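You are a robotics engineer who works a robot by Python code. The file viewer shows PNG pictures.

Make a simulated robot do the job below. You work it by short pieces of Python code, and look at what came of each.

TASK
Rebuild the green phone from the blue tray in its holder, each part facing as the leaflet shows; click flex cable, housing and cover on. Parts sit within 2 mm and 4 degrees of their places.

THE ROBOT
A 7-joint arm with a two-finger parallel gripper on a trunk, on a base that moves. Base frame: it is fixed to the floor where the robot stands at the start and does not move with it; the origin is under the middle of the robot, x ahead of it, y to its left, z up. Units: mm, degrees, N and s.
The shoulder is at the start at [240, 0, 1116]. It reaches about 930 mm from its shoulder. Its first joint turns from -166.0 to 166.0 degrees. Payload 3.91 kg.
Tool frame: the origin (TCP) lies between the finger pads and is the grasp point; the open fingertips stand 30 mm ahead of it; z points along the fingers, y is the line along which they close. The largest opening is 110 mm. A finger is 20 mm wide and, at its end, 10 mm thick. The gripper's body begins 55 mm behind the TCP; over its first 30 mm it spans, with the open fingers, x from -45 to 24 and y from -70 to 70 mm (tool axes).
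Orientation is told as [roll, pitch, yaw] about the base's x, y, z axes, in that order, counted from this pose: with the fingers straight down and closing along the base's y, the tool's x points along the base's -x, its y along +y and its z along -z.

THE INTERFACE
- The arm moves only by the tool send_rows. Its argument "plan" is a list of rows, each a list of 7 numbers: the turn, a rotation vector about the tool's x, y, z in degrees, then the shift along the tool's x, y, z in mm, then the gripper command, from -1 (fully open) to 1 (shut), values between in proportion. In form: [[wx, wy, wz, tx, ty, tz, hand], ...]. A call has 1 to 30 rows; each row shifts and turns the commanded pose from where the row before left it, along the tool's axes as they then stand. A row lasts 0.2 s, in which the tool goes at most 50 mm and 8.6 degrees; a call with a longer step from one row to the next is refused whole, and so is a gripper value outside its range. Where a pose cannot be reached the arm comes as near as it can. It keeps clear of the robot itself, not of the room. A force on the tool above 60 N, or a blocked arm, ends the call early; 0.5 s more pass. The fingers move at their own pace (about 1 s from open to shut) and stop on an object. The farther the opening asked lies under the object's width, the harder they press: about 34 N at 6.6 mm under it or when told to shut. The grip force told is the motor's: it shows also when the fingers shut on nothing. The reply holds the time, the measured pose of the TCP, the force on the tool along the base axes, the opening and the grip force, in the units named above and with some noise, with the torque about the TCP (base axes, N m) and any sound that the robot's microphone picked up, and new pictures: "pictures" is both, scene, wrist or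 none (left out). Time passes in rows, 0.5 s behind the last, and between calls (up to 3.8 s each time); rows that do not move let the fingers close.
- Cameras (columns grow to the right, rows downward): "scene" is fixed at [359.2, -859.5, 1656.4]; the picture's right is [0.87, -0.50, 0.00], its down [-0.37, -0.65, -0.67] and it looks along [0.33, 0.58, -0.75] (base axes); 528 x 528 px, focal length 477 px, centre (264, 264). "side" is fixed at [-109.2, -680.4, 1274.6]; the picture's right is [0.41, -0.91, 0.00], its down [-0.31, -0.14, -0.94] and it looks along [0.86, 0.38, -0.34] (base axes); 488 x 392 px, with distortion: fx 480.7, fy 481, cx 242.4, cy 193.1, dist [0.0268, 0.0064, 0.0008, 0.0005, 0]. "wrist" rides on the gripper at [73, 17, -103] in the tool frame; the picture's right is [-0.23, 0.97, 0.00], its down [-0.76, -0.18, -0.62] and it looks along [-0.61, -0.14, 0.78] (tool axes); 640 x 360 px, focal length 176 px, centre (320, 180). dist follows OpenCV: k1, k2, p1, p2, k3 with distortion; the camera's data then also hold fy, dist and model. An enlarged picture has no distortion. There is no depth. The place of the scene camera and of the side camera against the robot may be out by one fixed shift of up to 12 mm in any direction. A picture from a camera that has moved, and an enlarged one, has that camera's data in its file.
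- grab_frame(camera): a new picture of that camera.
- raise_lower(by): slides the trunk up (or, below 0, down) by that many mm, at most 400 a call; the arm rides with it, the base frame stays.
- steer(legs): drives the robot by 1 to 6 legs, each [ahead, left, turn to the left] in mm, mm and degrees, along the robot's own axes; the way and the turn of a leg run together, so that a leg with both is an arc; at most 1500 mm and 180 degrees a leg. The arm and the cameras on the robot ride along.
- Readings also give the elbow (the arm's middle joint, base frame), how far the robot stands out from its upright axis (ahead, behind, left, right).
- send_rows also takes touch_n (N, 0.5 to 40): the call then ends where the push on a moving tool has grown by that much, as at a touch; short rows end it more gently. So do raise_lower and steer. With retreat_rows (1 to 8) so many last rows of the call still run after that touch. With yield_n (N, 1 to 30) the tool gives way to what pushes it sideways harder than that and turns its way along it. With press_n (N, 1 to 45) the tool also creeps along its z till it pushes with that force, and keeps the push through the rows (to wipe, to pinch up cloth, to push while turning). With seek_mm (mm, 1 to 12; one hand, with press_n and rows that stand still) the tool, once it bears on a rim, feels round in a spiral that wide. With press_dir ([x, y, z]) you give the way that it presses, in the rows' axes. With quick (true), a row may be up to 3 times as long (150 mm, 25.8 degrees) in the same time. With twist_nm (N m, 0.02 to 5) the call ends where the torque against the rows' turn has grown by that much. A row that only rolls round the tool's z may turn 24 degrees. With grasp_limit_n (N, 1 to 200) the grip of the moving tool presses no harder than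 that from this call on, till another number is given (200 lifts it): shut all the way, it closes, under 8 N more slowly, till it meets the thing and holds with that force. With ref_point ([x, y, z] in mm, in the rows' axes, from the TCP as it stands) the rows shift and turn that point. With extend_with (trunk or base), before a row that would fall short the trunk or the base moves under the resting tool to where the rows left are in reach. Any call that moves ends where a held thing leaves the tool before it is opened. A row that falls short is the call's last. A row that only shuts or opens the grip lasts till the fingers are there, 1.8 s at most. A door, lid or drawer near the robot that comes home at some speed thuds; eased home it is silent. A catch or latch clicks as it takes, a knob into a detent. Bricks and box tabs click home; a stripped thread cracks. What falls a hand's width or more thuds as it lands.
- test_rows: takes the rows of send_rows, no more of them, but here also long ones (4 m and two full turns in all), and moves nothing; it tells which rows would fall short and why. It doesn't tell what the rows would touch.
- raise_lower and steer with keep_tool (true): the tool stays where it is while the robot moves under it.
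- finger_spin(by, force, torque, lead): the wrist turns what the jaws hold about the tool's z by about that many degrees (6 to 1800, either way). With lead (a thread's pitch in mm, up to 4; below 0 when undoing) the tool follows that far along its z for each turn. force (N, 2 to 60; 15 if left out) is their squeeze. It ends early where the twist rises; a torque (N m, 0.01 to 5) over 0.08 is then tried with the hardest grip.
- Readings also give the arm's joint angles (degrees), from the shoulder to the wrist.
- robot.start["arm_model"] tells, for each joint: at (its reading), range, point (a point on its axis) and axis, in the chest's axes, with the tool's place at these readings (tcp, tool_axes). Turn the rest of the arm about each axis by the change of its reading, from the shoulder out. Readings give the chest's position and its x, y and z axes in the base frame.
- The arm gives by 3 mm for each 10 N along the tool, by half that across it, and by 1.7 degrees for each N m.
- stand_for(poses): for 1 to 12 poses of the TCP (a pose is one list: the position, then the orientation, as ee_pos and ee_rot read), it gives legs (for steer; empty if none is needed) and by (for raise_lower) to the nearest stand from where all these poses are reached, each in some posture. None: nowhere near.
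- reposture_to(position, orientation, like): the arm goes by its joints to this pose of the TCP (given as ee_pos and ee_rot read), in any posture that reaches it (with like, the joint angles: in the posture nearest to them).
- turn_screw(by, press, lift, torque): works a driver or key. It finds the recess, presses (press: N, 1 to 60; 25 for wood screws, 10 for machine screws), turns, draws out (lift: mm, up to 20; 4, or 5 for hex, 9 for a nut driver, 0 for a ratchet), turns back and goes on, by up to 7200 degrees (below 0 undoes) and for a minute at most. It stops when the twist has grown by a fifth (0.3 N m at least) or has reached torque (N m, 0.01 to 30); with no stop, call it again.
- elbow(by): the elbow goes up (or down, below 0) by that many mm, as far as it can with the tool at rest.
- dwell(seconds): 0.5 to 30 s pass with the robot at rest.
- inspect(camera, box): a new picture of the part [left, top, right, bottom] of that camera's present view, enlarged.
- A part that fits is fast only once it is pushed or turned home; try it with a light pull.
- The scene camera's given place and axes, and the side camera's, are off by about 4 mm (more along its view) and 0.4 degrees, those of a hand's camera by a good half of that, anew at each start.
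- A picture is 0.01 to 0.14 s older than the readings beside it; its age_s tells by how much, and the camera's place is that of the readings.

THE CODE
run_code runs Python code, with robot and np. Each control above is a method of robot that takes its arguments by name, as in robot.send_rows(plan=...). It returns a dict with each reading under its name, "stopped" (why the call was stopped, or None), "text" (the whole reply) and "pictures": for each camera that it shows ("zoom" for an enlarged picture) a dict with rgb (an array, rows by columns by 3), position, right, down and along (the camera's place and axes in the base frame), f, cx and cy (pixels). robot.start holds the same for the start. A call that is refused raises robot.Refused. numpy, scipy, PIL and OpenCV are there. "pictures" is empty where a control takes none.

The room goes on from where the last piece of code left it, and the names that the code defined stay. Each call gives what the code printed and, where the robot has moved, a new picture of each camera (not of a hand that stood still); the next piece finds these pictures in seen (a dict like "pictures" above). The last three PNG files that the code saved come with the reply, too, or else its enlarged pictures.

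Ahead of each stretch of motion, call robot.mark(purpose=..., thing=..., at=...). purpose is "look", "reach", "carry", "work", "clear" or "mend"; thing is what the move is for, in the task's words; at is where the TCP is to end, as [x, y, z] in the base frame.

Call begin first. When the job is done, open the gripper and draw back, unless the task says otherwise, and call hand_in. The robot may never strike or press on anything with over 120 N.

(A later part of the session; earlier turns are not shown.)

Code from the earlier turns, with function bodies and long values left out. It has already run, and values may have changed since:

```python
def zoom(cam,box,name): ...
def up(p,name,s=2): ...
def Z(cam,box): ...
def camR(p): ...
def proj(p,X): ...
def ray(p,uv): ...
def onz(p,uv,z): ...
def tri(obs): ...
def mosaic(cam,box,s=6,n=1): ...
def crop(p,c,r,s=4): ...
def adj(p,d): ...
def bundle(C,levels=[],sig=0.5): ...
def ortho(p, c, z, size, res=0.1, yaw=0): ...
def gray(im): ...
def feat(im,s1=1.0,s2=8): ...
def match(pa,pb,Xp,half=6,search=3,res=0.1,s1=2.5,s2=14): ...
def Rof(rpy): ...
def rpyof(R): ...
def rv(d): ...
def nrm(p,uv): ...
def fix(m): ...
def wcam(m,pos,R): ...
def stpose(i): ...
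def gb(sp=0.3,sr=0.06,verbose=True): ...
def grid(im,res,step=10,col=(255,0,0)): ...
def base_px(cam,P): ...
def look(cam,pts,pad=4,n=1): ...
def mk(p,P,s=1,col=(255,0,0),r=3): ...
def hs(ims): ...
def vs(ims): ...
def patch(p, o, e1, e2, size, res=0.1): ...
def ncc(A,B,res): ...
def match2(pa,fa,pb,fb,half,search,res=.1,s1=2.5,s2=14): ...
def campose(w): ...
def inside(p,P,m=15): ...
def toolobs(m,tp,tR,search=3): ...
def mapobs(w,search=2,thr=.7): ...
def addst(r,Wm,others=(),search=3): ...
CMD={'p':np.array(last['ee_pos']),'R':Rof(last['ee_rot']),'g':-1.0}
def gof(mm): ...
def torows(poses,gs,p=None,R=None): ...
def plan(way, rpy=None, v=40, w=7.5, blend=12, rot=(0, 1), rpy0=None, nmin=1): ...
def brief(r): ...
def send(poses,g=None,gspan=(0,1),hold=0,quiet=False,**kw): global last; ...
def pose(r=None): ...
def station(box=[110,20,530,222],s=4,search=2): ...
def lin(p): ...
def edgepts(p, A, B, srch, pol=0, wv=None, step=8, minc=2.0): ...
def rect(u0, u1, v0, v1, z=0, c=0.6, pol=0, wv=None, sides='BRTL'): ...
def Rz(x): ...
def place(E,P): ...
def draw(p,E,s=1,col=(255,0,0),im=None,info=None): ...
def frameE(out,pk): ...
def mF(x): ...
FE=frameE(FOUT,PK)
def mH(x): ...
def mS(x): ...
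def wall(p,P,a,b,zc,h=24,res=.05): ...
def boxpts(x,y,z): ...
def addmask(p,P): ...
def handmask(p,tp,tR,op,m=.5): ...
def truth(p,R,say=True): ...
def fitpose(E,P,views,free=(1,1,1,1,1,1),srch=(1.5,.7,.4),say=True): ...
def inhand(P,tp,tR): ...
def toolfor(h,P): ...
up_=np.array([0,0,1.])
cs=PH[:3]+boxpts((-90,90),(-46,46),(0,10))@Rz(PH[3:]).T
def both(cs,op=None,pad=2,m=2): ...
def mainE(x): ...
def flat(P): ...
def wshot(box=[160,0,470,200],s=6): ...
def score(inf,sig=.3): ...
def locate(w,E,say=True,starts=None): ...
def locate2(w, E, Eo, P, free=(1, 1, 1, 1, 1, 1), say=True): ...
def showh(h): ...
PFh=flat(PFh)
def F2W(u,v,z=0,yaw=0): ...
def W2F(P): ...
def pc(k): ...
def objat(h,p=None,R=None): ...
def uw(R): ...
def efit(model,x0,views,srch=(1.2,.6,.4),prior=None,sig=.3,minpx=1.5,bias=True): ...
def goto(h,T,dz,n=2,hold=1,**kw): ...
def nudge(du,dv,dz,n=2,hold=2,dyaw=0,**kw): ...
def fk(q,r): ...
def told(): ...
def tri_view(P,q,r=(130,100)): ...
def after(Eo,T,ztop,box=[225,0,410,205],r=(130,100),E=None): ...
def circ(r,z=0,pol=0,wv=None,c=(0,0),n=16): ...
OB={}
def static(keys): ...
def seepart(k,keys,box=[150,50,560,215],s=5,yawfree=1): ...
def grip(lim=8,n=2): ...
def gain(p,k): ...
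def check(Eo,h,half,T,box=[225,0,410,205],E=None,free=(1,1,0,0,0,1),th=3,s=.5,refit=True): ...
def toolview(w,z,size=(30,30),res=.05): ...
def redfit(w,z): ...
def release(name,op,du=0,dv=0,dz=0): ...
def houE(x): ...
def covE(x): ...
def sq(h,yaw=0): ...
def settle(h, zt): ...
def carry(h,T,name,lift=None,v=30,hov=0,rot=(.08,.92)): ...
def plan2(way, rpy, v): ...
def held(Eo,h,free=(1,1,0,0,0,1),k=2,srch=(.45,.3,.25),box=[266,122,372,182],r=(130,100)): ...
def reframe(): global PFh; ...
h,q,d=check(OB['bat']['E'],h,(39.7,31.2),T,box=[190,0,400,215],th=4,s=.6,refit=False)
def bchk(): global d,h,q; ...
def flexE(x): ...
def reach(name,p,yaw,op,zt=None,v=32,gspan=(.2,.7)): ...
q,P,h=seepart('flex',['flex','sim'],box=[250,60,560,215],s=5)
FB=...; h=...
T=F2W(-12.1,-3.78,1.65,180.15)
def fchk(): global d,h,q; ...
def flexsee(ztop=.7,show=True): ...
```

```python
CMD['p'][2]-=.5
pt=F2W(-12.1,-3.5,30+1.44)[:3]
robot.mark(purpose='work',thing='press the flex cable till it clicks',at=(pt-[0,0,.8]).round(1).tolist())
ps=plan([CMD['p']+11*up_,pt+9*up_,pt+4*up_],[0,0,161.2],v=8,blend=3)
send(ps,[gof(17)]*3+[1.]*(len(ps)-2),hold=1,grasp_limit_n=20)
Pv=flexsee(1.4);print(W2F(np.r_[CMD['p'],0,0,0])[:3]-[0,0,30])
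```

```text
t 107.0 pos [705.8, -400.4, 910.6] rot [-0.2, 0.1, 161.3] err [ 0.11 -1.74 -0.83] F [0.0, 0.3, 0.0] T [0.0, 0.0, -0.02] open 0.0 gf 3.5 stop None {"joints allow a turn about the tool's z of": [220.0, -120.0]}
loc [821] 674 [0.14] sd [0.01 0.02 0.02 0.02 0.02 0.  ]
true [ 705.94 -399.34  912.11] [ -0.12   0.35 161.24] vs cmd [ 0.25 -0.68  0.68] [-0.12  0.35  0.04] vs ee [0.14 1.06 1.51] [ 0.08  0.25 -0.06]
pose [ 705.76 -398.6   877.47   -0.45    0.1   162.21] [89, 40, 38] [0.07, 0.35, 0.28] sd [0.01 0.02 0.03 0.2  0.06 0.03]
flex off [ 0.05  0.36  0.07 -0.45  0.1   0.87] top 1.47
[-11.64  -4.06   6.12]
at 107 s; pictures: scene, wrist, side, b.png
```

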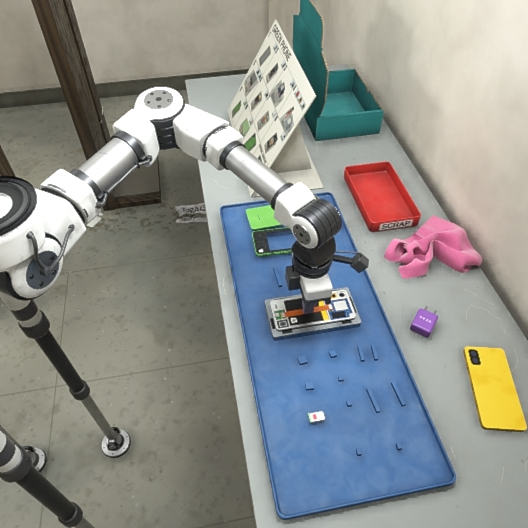

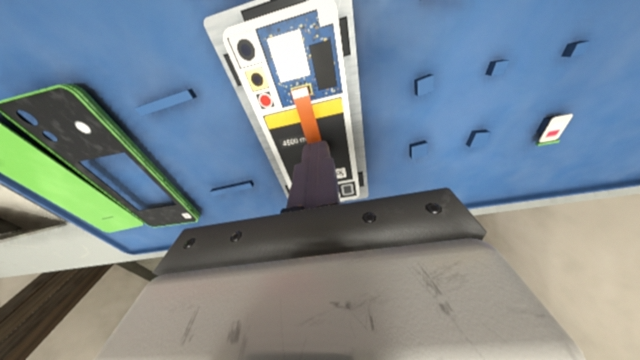

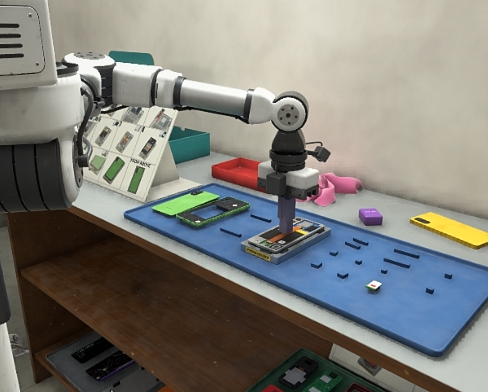

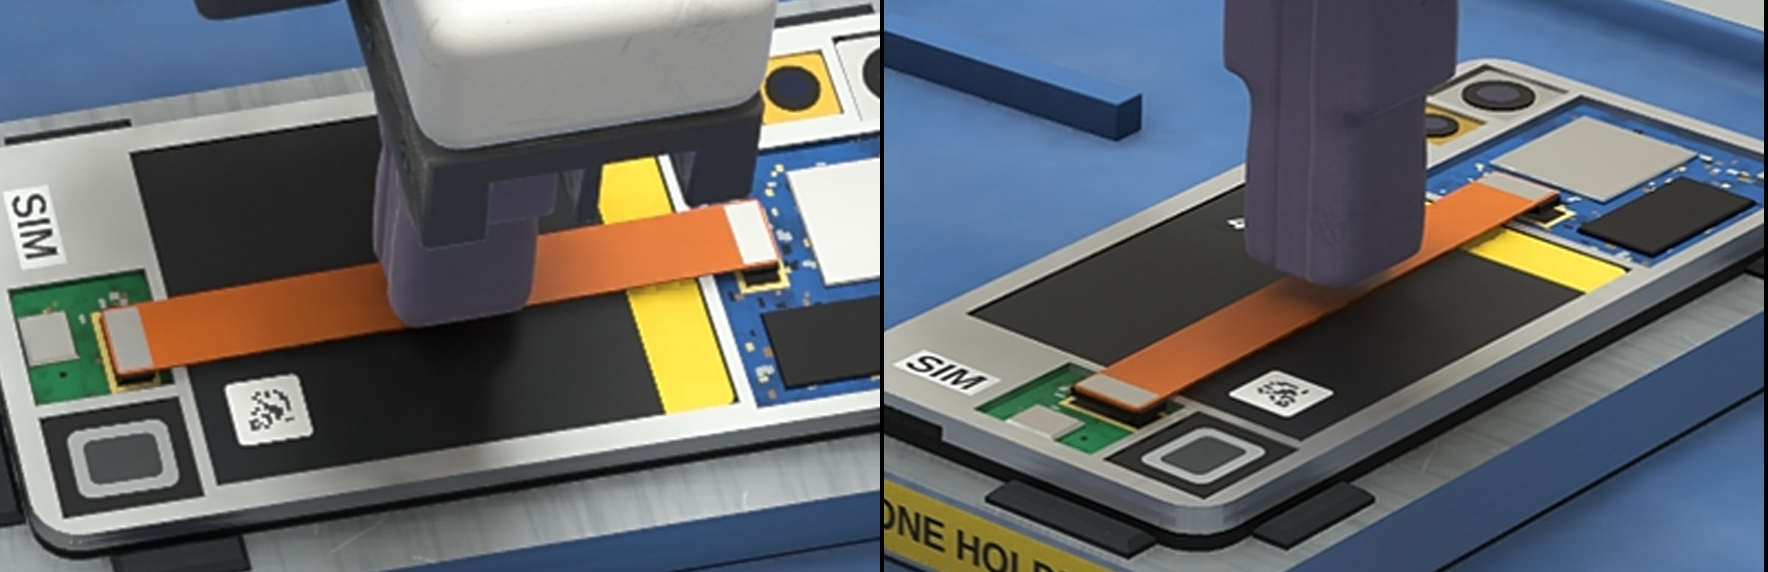

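```python
def push(steps,hold=2,d=None,**kw):
    p0=CMD['p'].copy();d=-up_ if d is None else d
    return send([(p0+d*s,CMD['R']) for s in np.cumsum(steps)],hold=hold,**kw)
r=push([2,1.6,1.2,1,.9,.9,.8]);print(r['text'])
zc_=CMD['p'][2]
Pv=flexsee(.8)
```

```text
t 108.9 pos [705.7, -400.7, 904.9] rot [-0.1, 0.4, 161.3] err [-0.24 -1.36  1.19] F [2.2, -0.1, 6.7] T [0.01, 0.01, -0.02] open 0.0 gf 3.8 stop None {'mean force': [2.15, 0.03, 6.56], "joints allow a turn about the tool's z of": [220.0, -120.0]}
time: 108.9
ee_pos: [705.7, -400.7, 904.9]
ee_rot: [-0.1, 0.4, 161.3]
ft_force: [2.2, -0.1, 6.7]
mean force: [2.15, 0.03, 6.56]
wrist_torque: [0.01, 0.01, -0.02]
opening: 0.0
gripper_force: 3.8
joint angles: [-53.2, 98.2, 96.7, 111.0, 85.1, 80.7, -56.9]
elbow: [582.6, -67.1, 1163.0]
joints allow a turn about the tool's z of: [220.0, -120.0]
trunk travel left (down, up): [-631.0, 51.0]
robot x, y, heading: [43.3, -160.1, -18.8]
stands out: [807.0, 340.0, 340.0, 340.0]
chest position: [171.8, -205.6, 1117.6]
chest axes: [[0.947, -0.3211, 0.0004], [0.3211, 0.947, 0.0], [-0.0004, 0.0001, 1.0]]
loc [838] 693 [0.14] sd [0.01 0.01 0.02 0.02 0.02 0.  ]
true [ 705.66 -399.43  906.37] [ -0.11   0.52 161.25] vs cmd [-0.29 -0.09  2.65] [0.02 0.17 0.01] vs ee [-0.04  1.27  1.47] [-0.01  0.12 -0.05]
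pose [ 705.63 -398.57  876.24    0.06    0.17  162.18] [85, 20, 34] [0.09, 0.54, 0.12] sd [0.01 0.02 0.03 0.2  0.04 0.03]
flex off [-0.08  0.34 -0.56  0.06  0.17  0.83] top 0.24
at 109 s; pictures: scene, wrist, side, b.png
```

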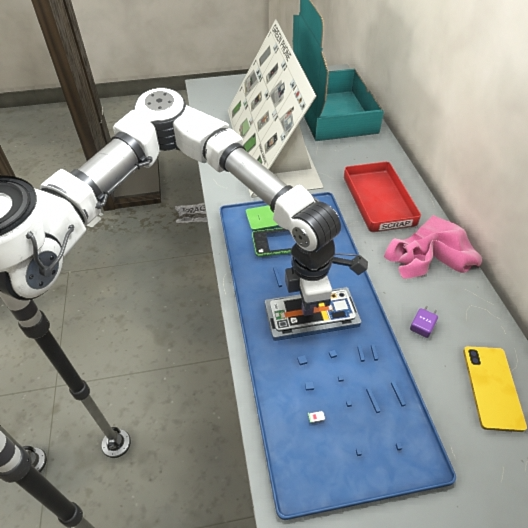

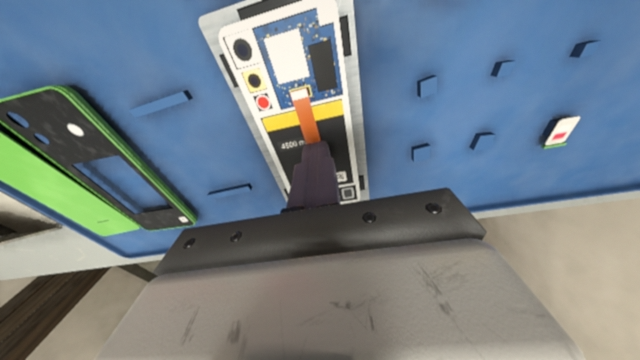

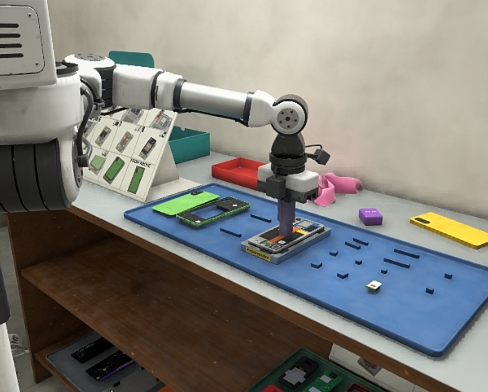

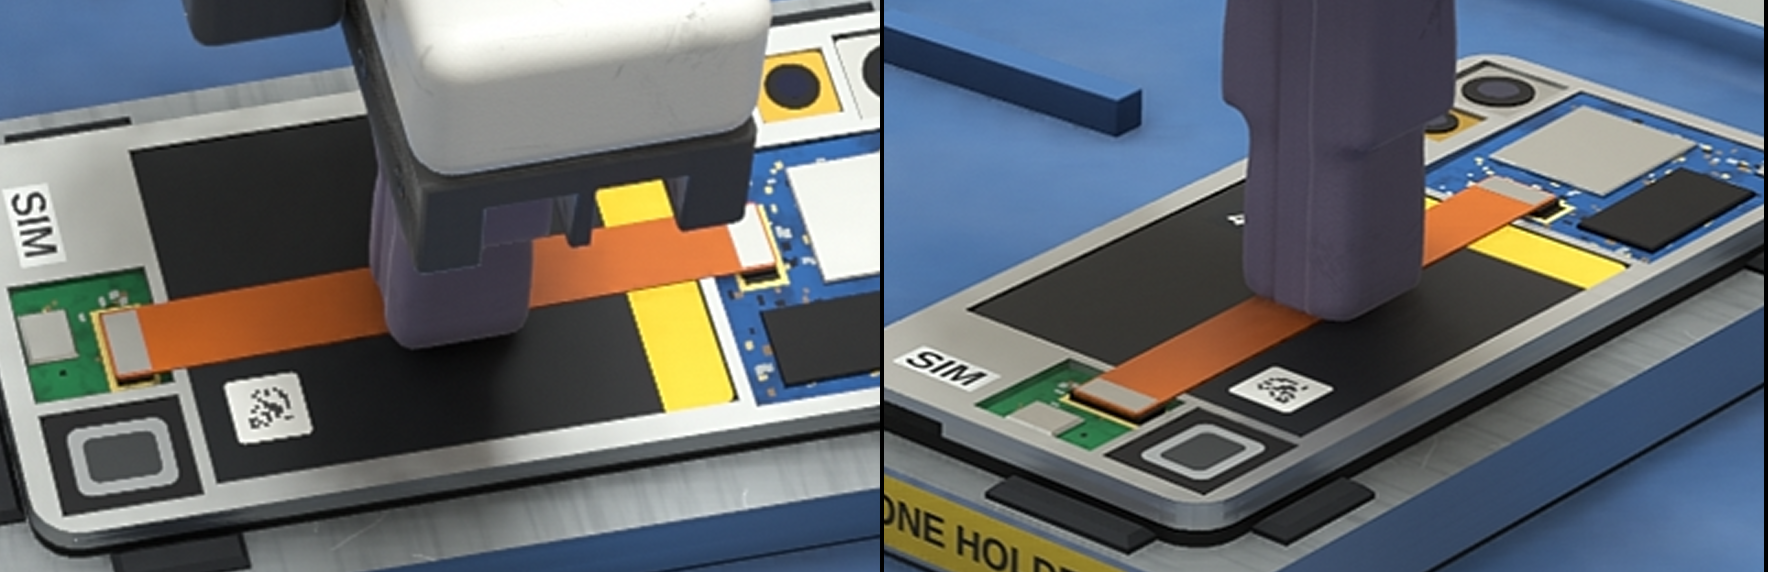

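```python
r=push([.7,.7,.7,.7]);print([l for l in r['text'].split('\n') if 'sound' in l or 'click' in l or 'hear' in l])
Pv=flexsee(.3)
```

```text
t 110.2 pos [705.7, -400.7, 904.8] rot [-0.2, 0.4, 161.3] err [ 0.04 -1.27  1.23] F [-0.3, 0.7, 14.0] T [0.04, 0.04, -0.01] open 0.0 gf 3.4 stop None {'mean force': [-0.28, 0.61, 14.06], "joints allow a turn about the tool's z of": [230.0, -120.0]}
[]
loc [835] 684 [0.14] sd [0.01 0.01 0.02 0.02 0.02 0.  ]
true [ 705.67 -399.42  906.26] [ -0.1    0.46 161.24] vs cmd [0.01 0.01 2.7 ] [ 0.01 -0.06 -0.01] vs ee [-0.03  1.28  1.46] [ 0.1   0.06 -0.06]
pose [ 705.61 -398.55  876.17   -0.07    0.17  162.18] [82, 20, 34] [0.07, 0.56, 0.14] sd [0.01 0.02 0.03 0.2  0.04 0.03]
flex off [-0.11  0.36 -0.12 -0.07  0.17  0.83] top 0.18
at 110 s; pictures: scene, wrist, side, b.png
```

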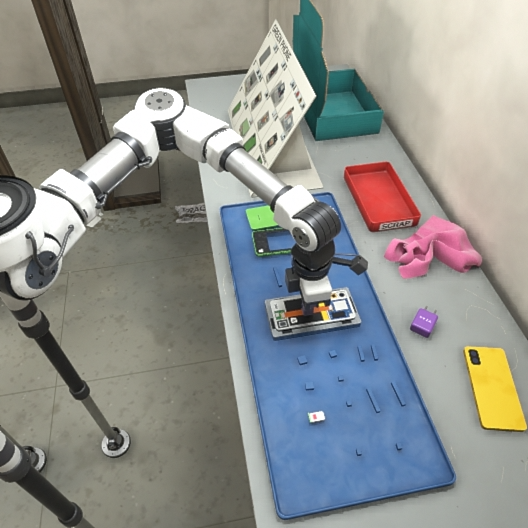

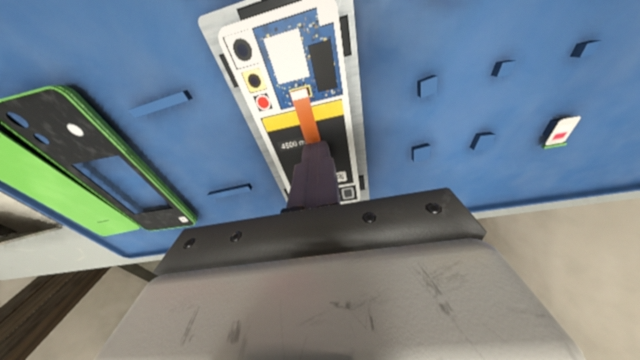

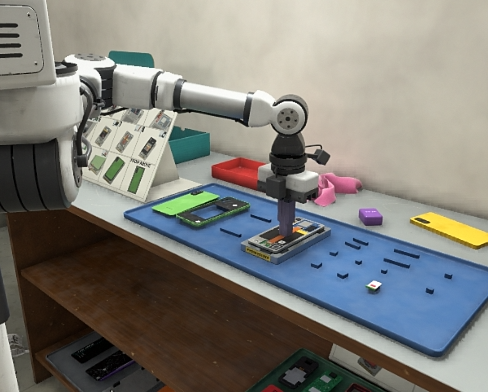

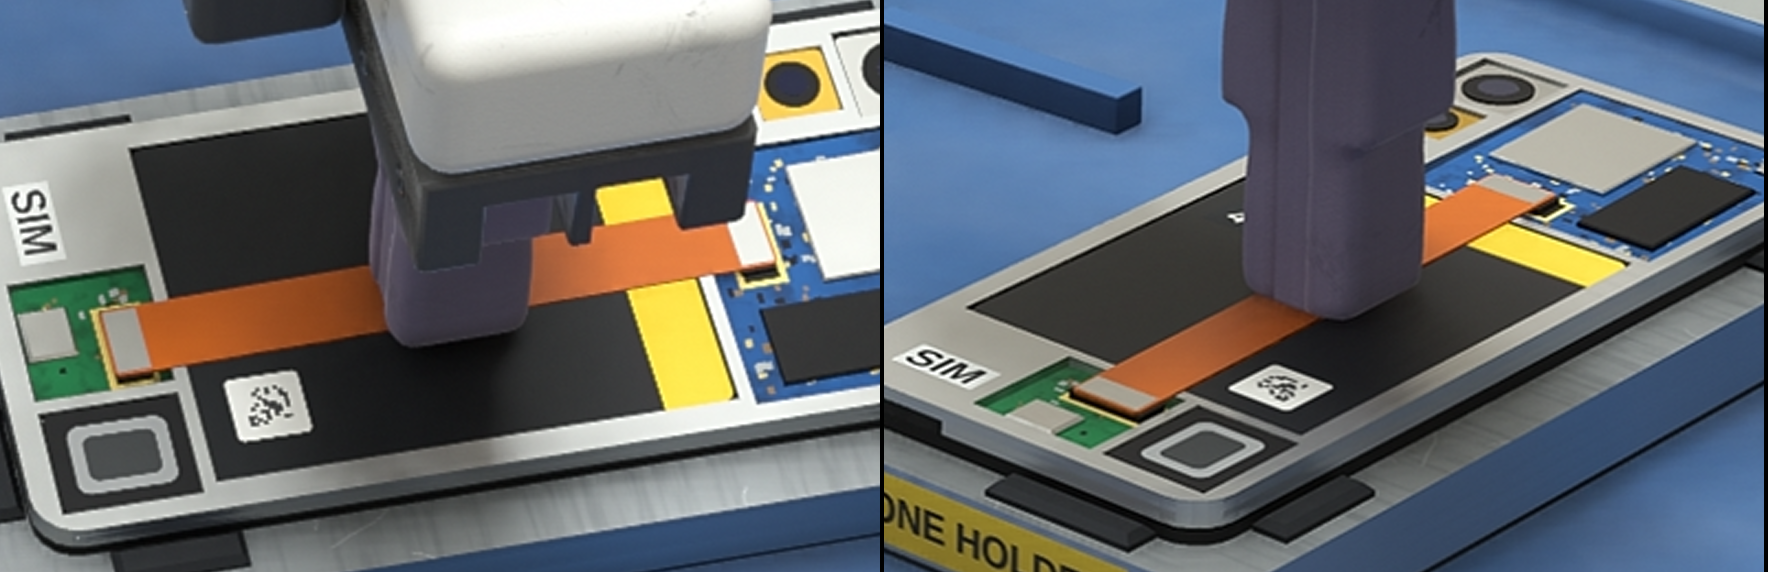

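```python
CMD['p'][2]-=5.0
robot.mark(purpose='clear',thing='flex cable',at=(CMD['p']+10*up_).round(1).tolist())
r=push([-2,-4,-4],hold=1)
Pv=flexsee(.8)
```

```text
t 111.3 pos [704.7, -399.7, 909.7] rot [-0.2, 0.1, 161.2] err [-0.97 -0.28 -1.56] F [1.0, -0.5, 0.5] T [-0.01, 0.04, 0.03] open 0.0 gf 3.4 stop None {"joints allow a turn about the tool's z of": [220.0, -120.0]}
loc [823] 678 [0.14] sd [0.01 0.02 0.02 0.02 0.02 0.  ]
true [ 705.67 -399.53  910.3 ] [ -0.14   0.34 161.24] vs cmd [ 0.01 -0.11 -0.96] [-0.05 -0.12  0.01] vs ee [0.97 0.17 0.6 ] [0.06 0.24 0.04]
pose [ 705.6  -398.67  877.47   -0.48    0.11  162.2 ] [93, 38, 37] [0.11, 0.38, 0.25] sd [0.01 0.02 0.03 0.2  0.05 0.03]
flex off [-0.09  0.24  0.68 -0.48  0.11  0.85] top 1.48
at 111 s; pictures: scene, wrist, side, b.png
```

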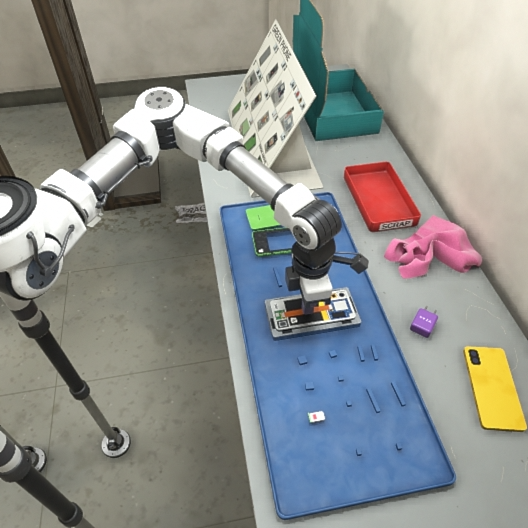

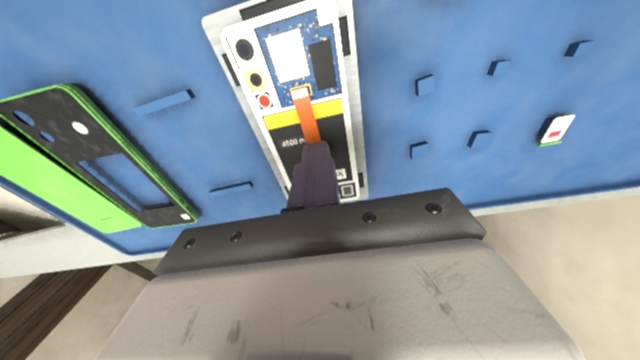

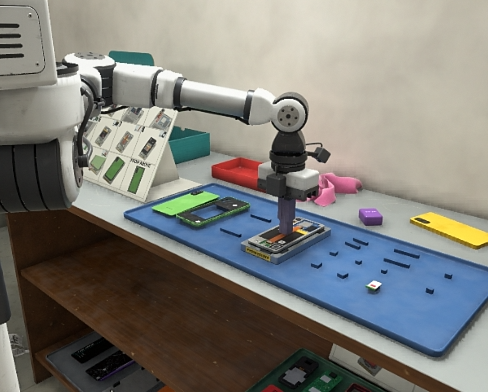

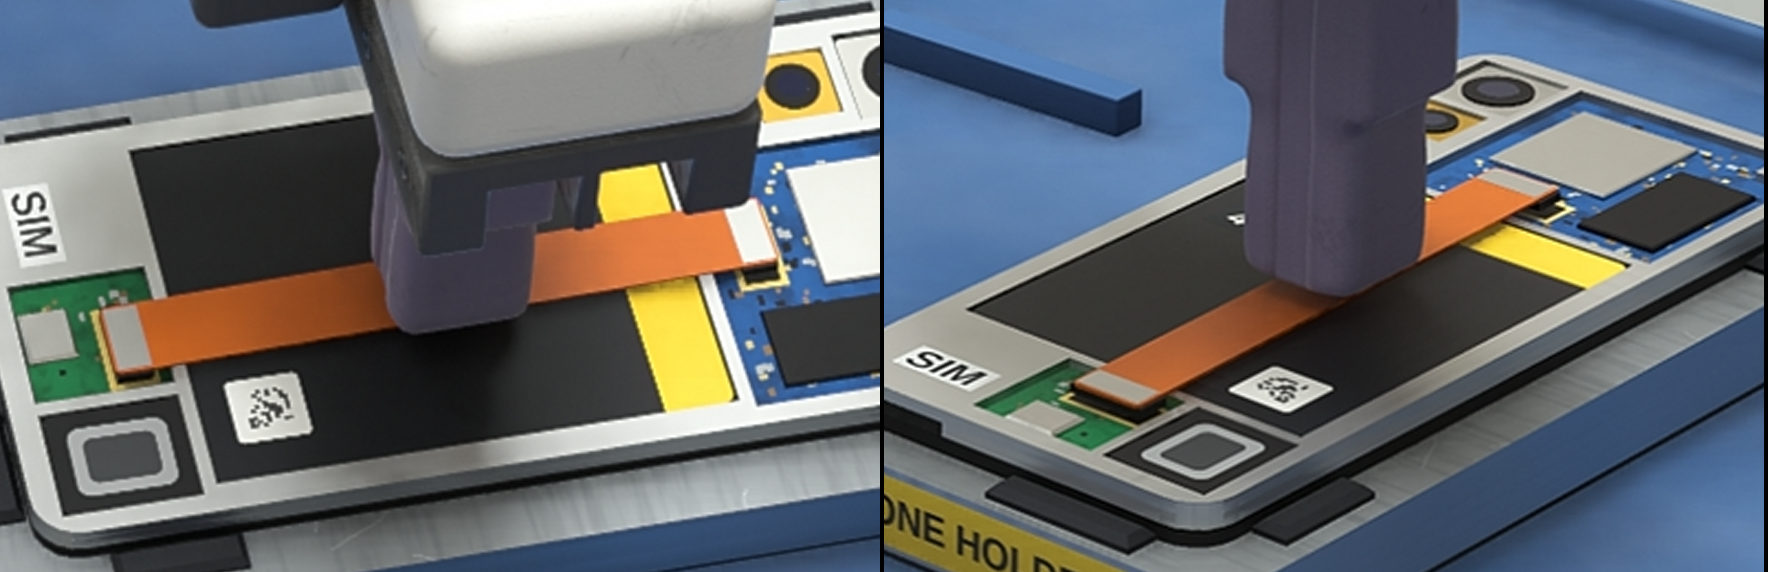

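```python
pt=F2W(36.9,-3.0,30+1.45)[:3]
robot.mark(purpose='work',thing='press the flex plug on the main board till it clicks',at=(pt-[0,0,1.2]).round(1).tolist())
ps=plan([pt+3.5*up_],uw(CMD['R']),v=14)+[(pt+k*up_,CMD['R']) for k in(1.6,.2,-1,-2)]
r=send(ps,hold=2)
def snd(r):print('SOUND',{k:v for k,v in r.items() if 'sound' in k.lower() or 'hear' in k.lower()},[l for l in r['text'].split('\n') if 'click' in l])
snd(r);Pv=flexsee(.8)
```

```text
t 113.6 pos [751.6, -414.6, 905.6] rot [-0.2, 0.1, 161.2] err [-0.64 -0.62  0.16] F [0.8, -0.6, 2.5] T [-0.01, 0.02, 0.0] open 0.0 gf 3.6 stop None {'mean force': [0.1, 0.12, 1.87], "joints allow a turn about the tool's z of": [220.0, -130.0]}
SOUND {} []
loc [425] 391 [0.08] sd [0.01 0.02 0.02 0.03 0.03 0.01]
true [ 751.61 -414.29  906.46] [ -0.15   0.25 161.27] vs cmd [-0.62 -0.31  1.02] [-0.01 -0.09  0.02] vs ee [0.01 0.31 0.86] [0.05 0.15 0.07]
pose [ 705.23 -398.85  876.48   -0.06   -0.02  162.37] [0, 62, 46] [None, 0.1, 0.08] sd [0.06 0.06 0.06 0.15 0.11 0.11]
flex off [-0.37 -0.05 -0.32 -0.06 -0.02  1.02] top 0.48
at 114 s; pictures: scene, wrist, side, b.png
```

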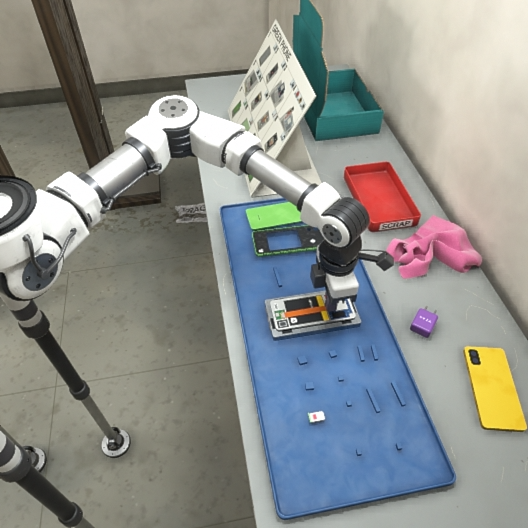

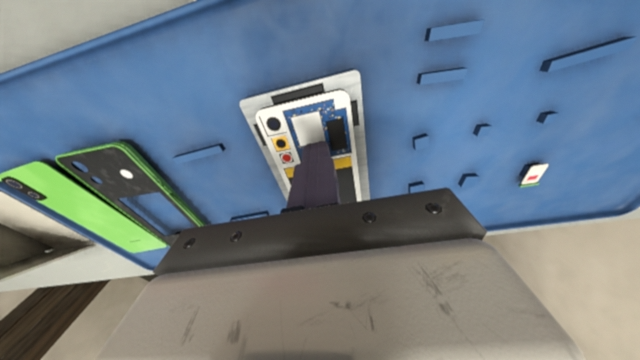

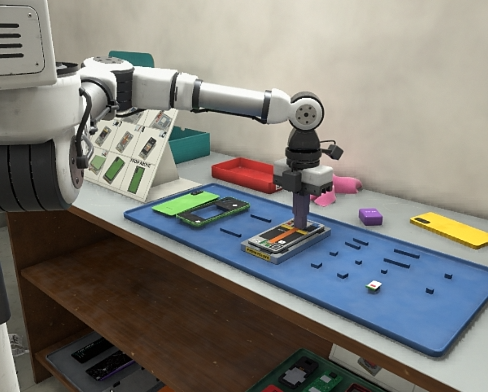

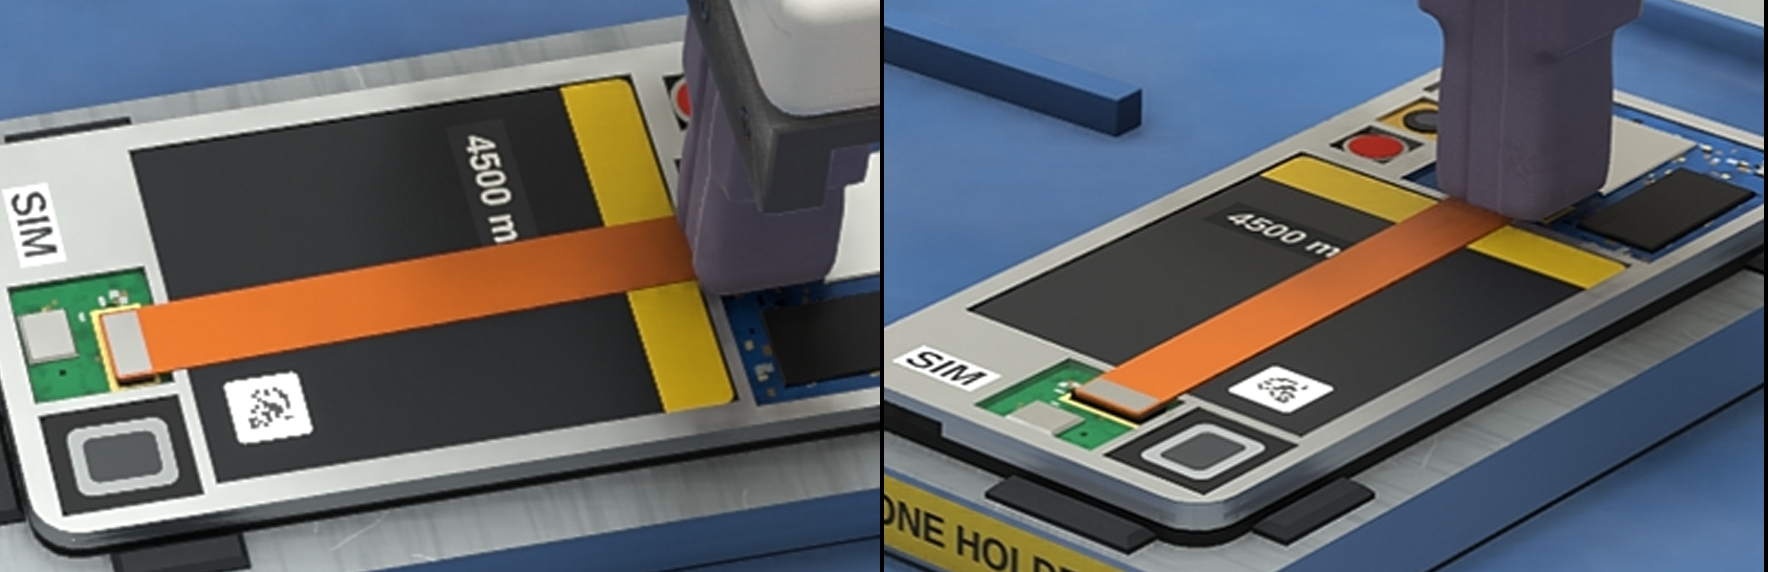

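```python
r=nudge(.3,-.85,0,n=1,hold=2,dyaw=-1.0)
snd(r);Pv=flexsee(.5)
```

```text
t 114.3 pos [751.5, -414.7, 905.6] rot [-0.2, 0.3, 160.4] err [-0.12  0.49 -0.86] F [-0.1, -0.1, 2.3] T [0.02, 0.01, -0.03] open 0.0 gf 3.8 stop None {'mean force': [0.49, -0.75, 2.92], "joints allow a turn about the tool's z of": [220.0, -120.0]}
SOUND {} []
loc [423] 388 [0.07] sd [0.01 0.02 0.02 0.03 0.03 0.01]
true [ 751.54 -414.43  906.45] [ -0.16   0.24 160.24] vs cmd [-0.08  0.76 -0.01] [-0.01 -0.01 -0.03] vs ee [0.04 0.27 0.85] [ 0.04 -0.06 -0.16]
pose [ 705.25 -398.72  876.49   -0.09   -0.    162.16] [0, 64, 45] [None, 0.09, 0.08] sd [0.06 0.06 0.06 0.15 0.11 0.11]
flex off [-0.4   0.08 -0.01 -0.09 -0.    0.82] top 0.49
at 114 s; pictures: scene, wrist, side, b.png
```

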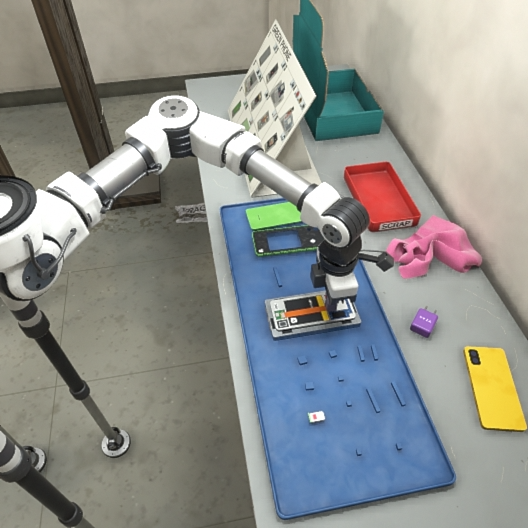

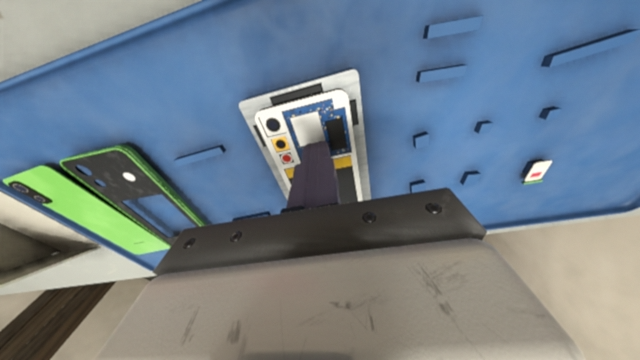

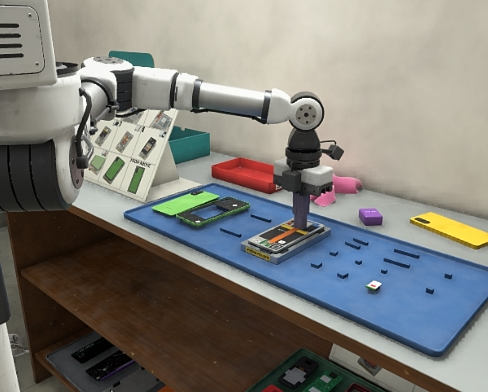

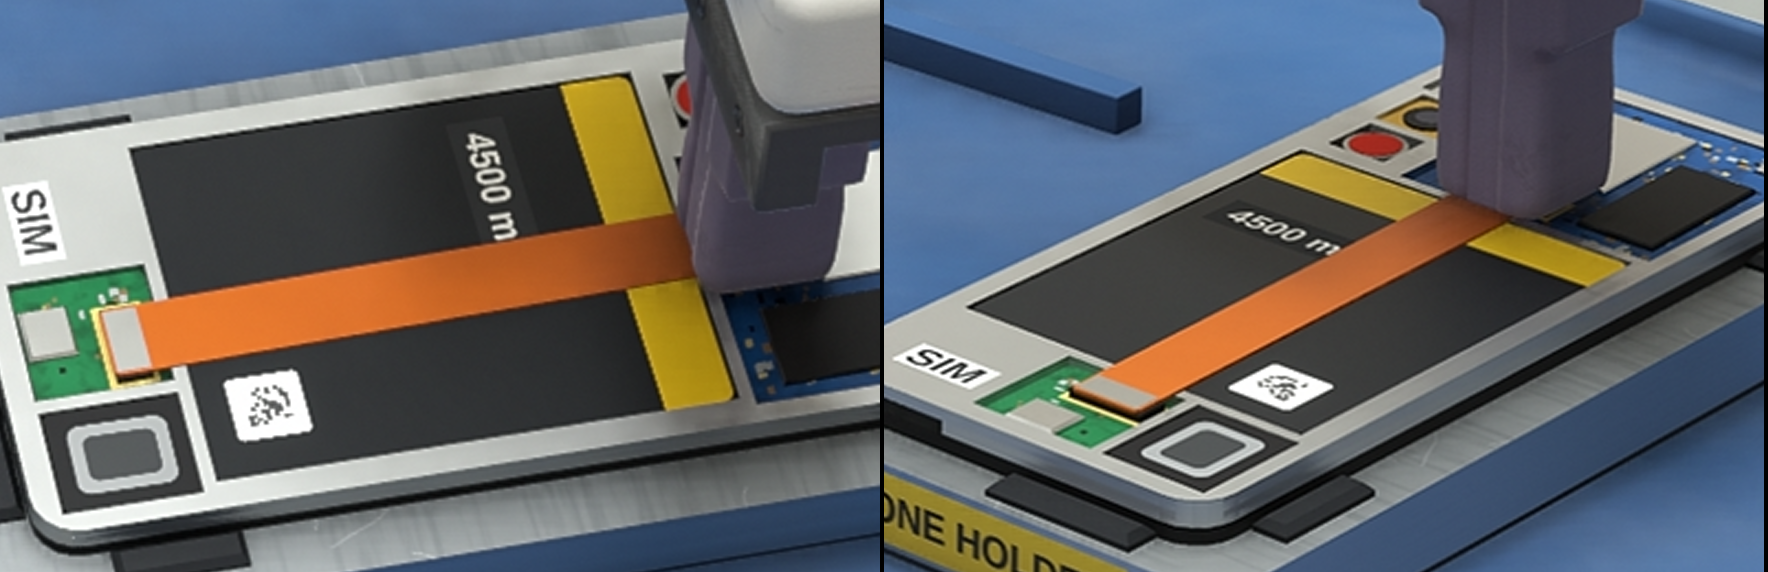

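```python
r=push([.8,.8,.8,.8]);snd(r)
def flexsee(ztop=.7,show=True):
    v=reframe()
    q=locate(wshot([190,0,400,215]),place(FE,PFh),say=False);truth(q['tp'],q['tR'])
    T2=F2W(-12.1,-3.78,ztop,180.15)
    Pv=fitpose(OB['flex']['E'],T2,[q]+v,(1,1,1,.3,1,1),srch=(1,.6,.4));e=W2F(Pv)-W2F(T2);e[5]=(e[5]+180)%360-180;print('flex off',e,'top',round(Pv[2]-PFh[2],2))
    up(hs([crop(m,proj(m,T2[:3]),(200,110),2)['rgb'] for m in v]),'b.png',1);return Pv
Pv=flexsee(.4)
```

```text
t 115.6 pos [751.4, -414.7, 905.4] rot [-0.2, 0.4, 160.4] err [-0.14 -0.27  2.15] F [0.9, 0.4, 8.5] T [0.05, 0.11, -0.02] open 0.0 gf 3.7 stop None {'mean force': [0.21, 0.18, 8.47], "joints allow a turn about the tool's z of": [220.0, -120.0]}
SOUND {} []
pose [ 718.05 -399.45  875.9     0.      0.02  -18.75] [244, 226] [0.12, 0.13] sd [0.02 0.01 0.02 0.02 0.01 0.02]
frame moved [-0.14 -0.26 -0.09  0.    0.02  0.05]
true [ 751.29 -414.6   906.29] [ -0.16   0.28 160.29] vs cmd [-0.25 -0.18  3.04] [-0.    0.04  0.05] vs ee [-0.11  0.1   0.89] [ 0.04 -0.12 -0.11]
pose [ 705.2  -398.77  876.75   -0.25   -0.46  162.19] [0, 64, 46] [None, 0.1, 0.09] sd [0.06 0.06 0.06 0.15 0.11 0.11]
flex off [-0.29  0.29  0.36 -0.25 -0.46  0.78] top 0.76
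at 116 s; pictures: scene, wrist, side, b.png
```

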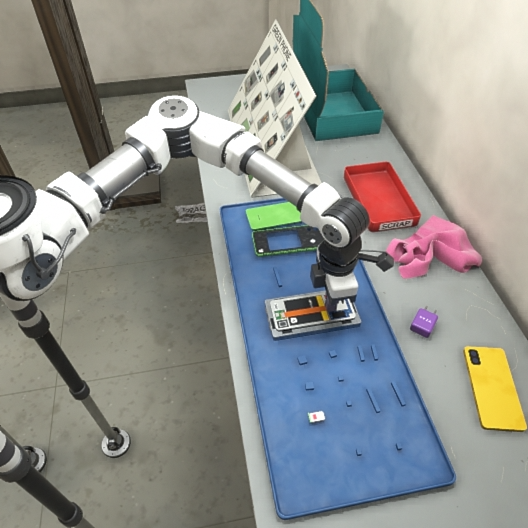

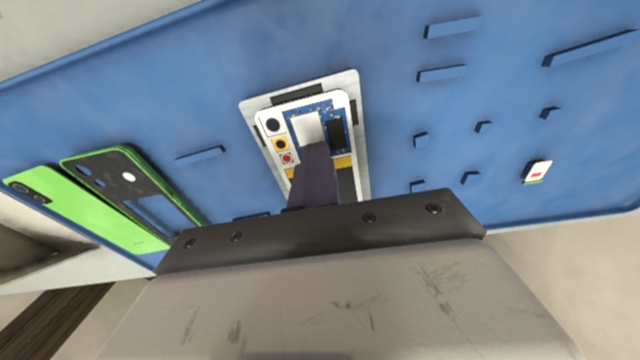

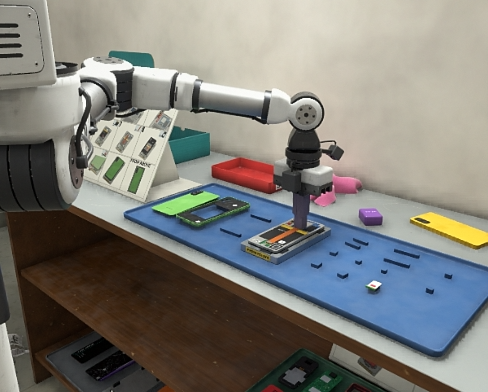

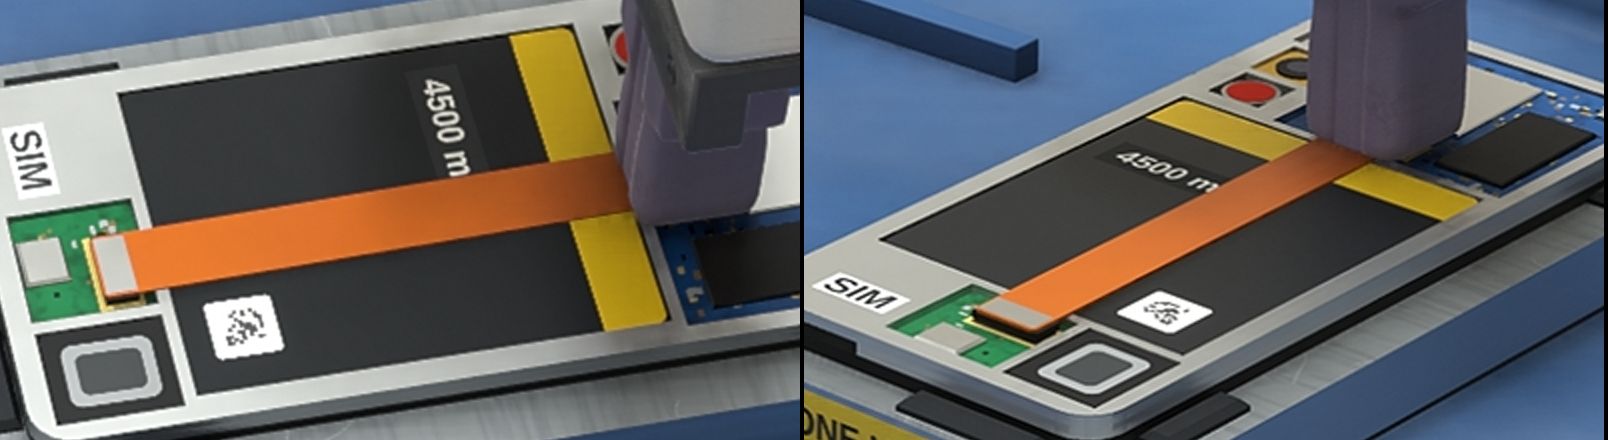

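```python
r=push([.9]*5);snd(r)
Pv=flexsee(.6)
```

```text
t 117.1 pos [751.3, -415.1, 905.2] rot [-0.3, 0.4, 160.4] err [ 0.01 -0.5   3.41] F [1.7, 2.7, 17.4] T [0.1, 0.08, -0.01] open 0.0 gf 3.9 stop None {'mean force': [0.73, 2.55, 16.56], "joints allow a turn about the tool's z of": [220.0, -120.0]}
SOUND {} []
pose [ 718.03 -399.52  875.85    0.03    0.03  -18.72] [243, 227] [0.12, 0.14] sd [0.02 0.02 0.02 0.02 0.01 0.02]
frame moved [-0.   -0.07 -0.14  0.03  0.03  0.03]
true [ 751.17 -414.96  906.11] [ -0.29   0.34 160.32] vs cmd [-0.12 -0.36  4.32] [-0.13  0.06  0.03] vs ee [-0.13  0.14  0.91] [ 0.01 -0.06 -0.08]
pose [ 705.15 -399.09  877.01   -0.44   -1.02  162.24] [0, 64, 46] [None, 0.1, 0.09] sd [0.06 0.06 0.06 0.15 0.11 0.11]
flex off [-0.24  0.05  0.41 -0.44 -1.02  0.81] top 1.01
at 117 s; pictures: scene, wrist, side, b.png
```

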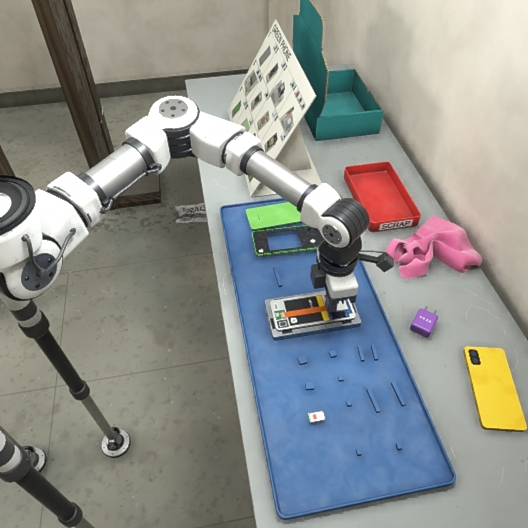

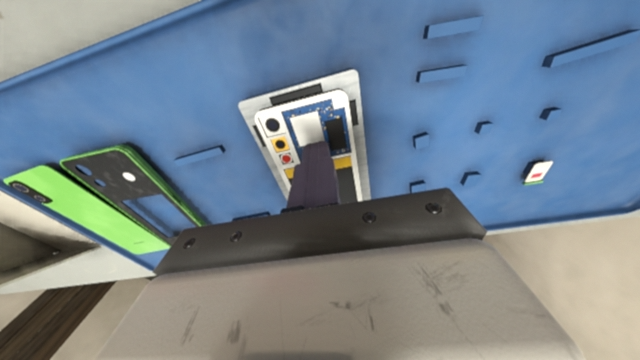

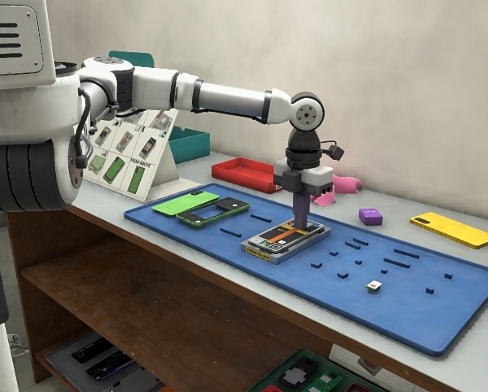

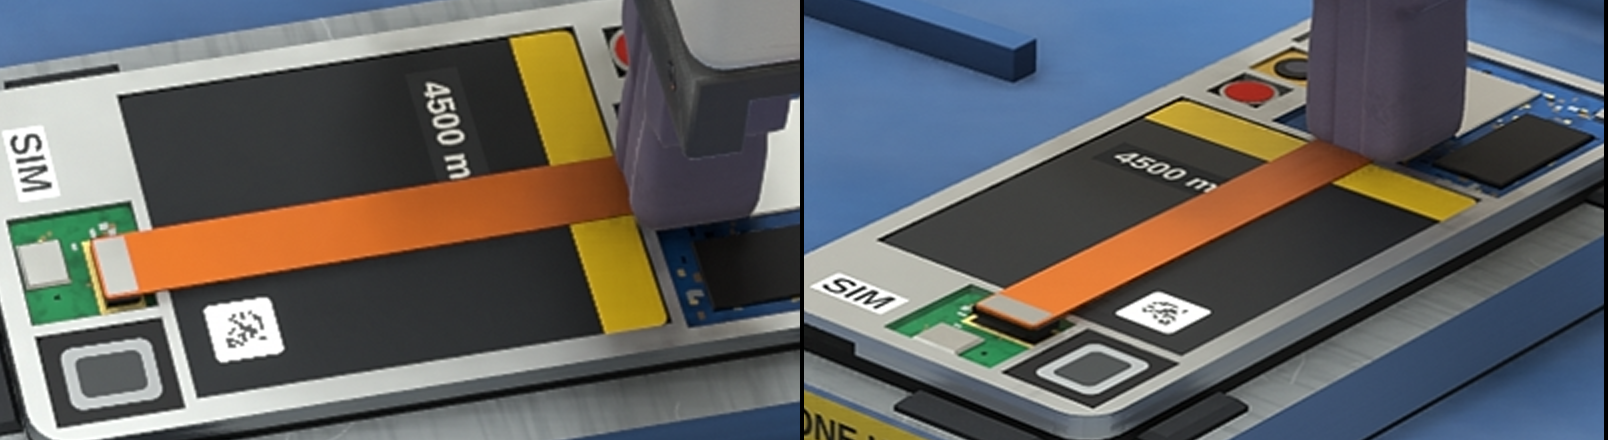

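```python
CMD['p'][2]-=6.0
pt=F2W(-12.1,-3.6,30+1.45)[:3]
robot.mark(purpose='work',thing='press the flex cable till it clicks',at=(pt-[0,0,1.2]).round(1).tolist())
ps=plan([CMD['p']+13*up_,pt+6*up_,pt+2*up_],[0,0,161.2],v=14,blend=2.5)
r=send(ps,hold=1);snd(r);Pv=flexsee(1.2)
gap=CMD['p'][2]-pt[2];print(gap)
r=push([gap,1.2,1.2,1.2,1.2,1.1,1,1,1,1]);snd(r);Pv=flexsee(.3)
```

```text
t 118.8 pos [706.4, -399.6, 906.9] rot [0.1, -0.4, 160.8] err [ 0.99 -0.56 -2.54] F [0.5, -0.8, -0.5] T [0.03, -0.02, 0.0] open 0.0 gf 3.9 stop None {"joints allow a turn about the tool's z of": [220.0, -120.0]}
SOUND {} []
pose [ 718.02 -399.51  875.93   -0.02    0.02  -18.72] [276, 229] [0.11, 0.1] sd [0.02 0.01 0.01 0.02 0.01 0.01]
frame moved [-0.01  0.   -0.06 -0.02  0.02 -0.  ]
true [ 705.89 -399.    908.1 ] [  0.1   -0.25 160.79] vs cmd [ 0.48  0.04 -1.35] [ 0.1  -0.25 -0.41] vs ee [-0.51  0.6   1.2 ] [-0.    0.15 -0.01]
pose [ 705.13 -399.15  877.68   -0.21    0.05  162.12] [91, 40, 36] [0.11, 0.22, 0.14] sd [0.01 0.01 0.03 0.18 0.04 0.02]
flex off [-0.22 -0.02  0.49 -0.21  0.05  0.69] top 1.69
0.6535749339467429
t 121.3 pos [705.1, -399.8, 904.5] rot [0.0, -0.2, 160.8] err [-0.79 -0.8   6.96] F [1.0, 2.5, 19.4] T [0.09, 0.0, 0.02] open 0.0 gf 4.0 stop None {'mean force': [0.3, 2.9, 20.09], "joints allow a turn about the tool's z of": [220.0, -120.0]}
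SOUND {} []
pose [ 718.02 -399.61  875.82    0.03    0.    -18.68] [273, 232] [0.1, 0.11] sd [0.02 0.01 0.02 0.02 0.01 0.01]
frame moved [ 0.04 -0.1  -0.17  0.03  0.    0.04]
true [ 705.69 -399.25  906.18] [  0.03   0.03 160.86] vs cmd [-0.2  -0.25  8.64] [-0.06  0.28  0.06] vs ee [0.59 0.55 1.68] [0.03 0.23 0.06]
pose [ 705.08 -399.39  876.23    0.03    0.12  162.12] [79, 29, 34] [0.12, 0.24, 0.13] sd [0.01 0.02 0.03 0.19 0.04 0.02]
flex off [-0.23 -0.16 -0.06  0.03  0.12  0.65] top 0.24
at 121 s; pictures: scene, wrist, side, b.png
```

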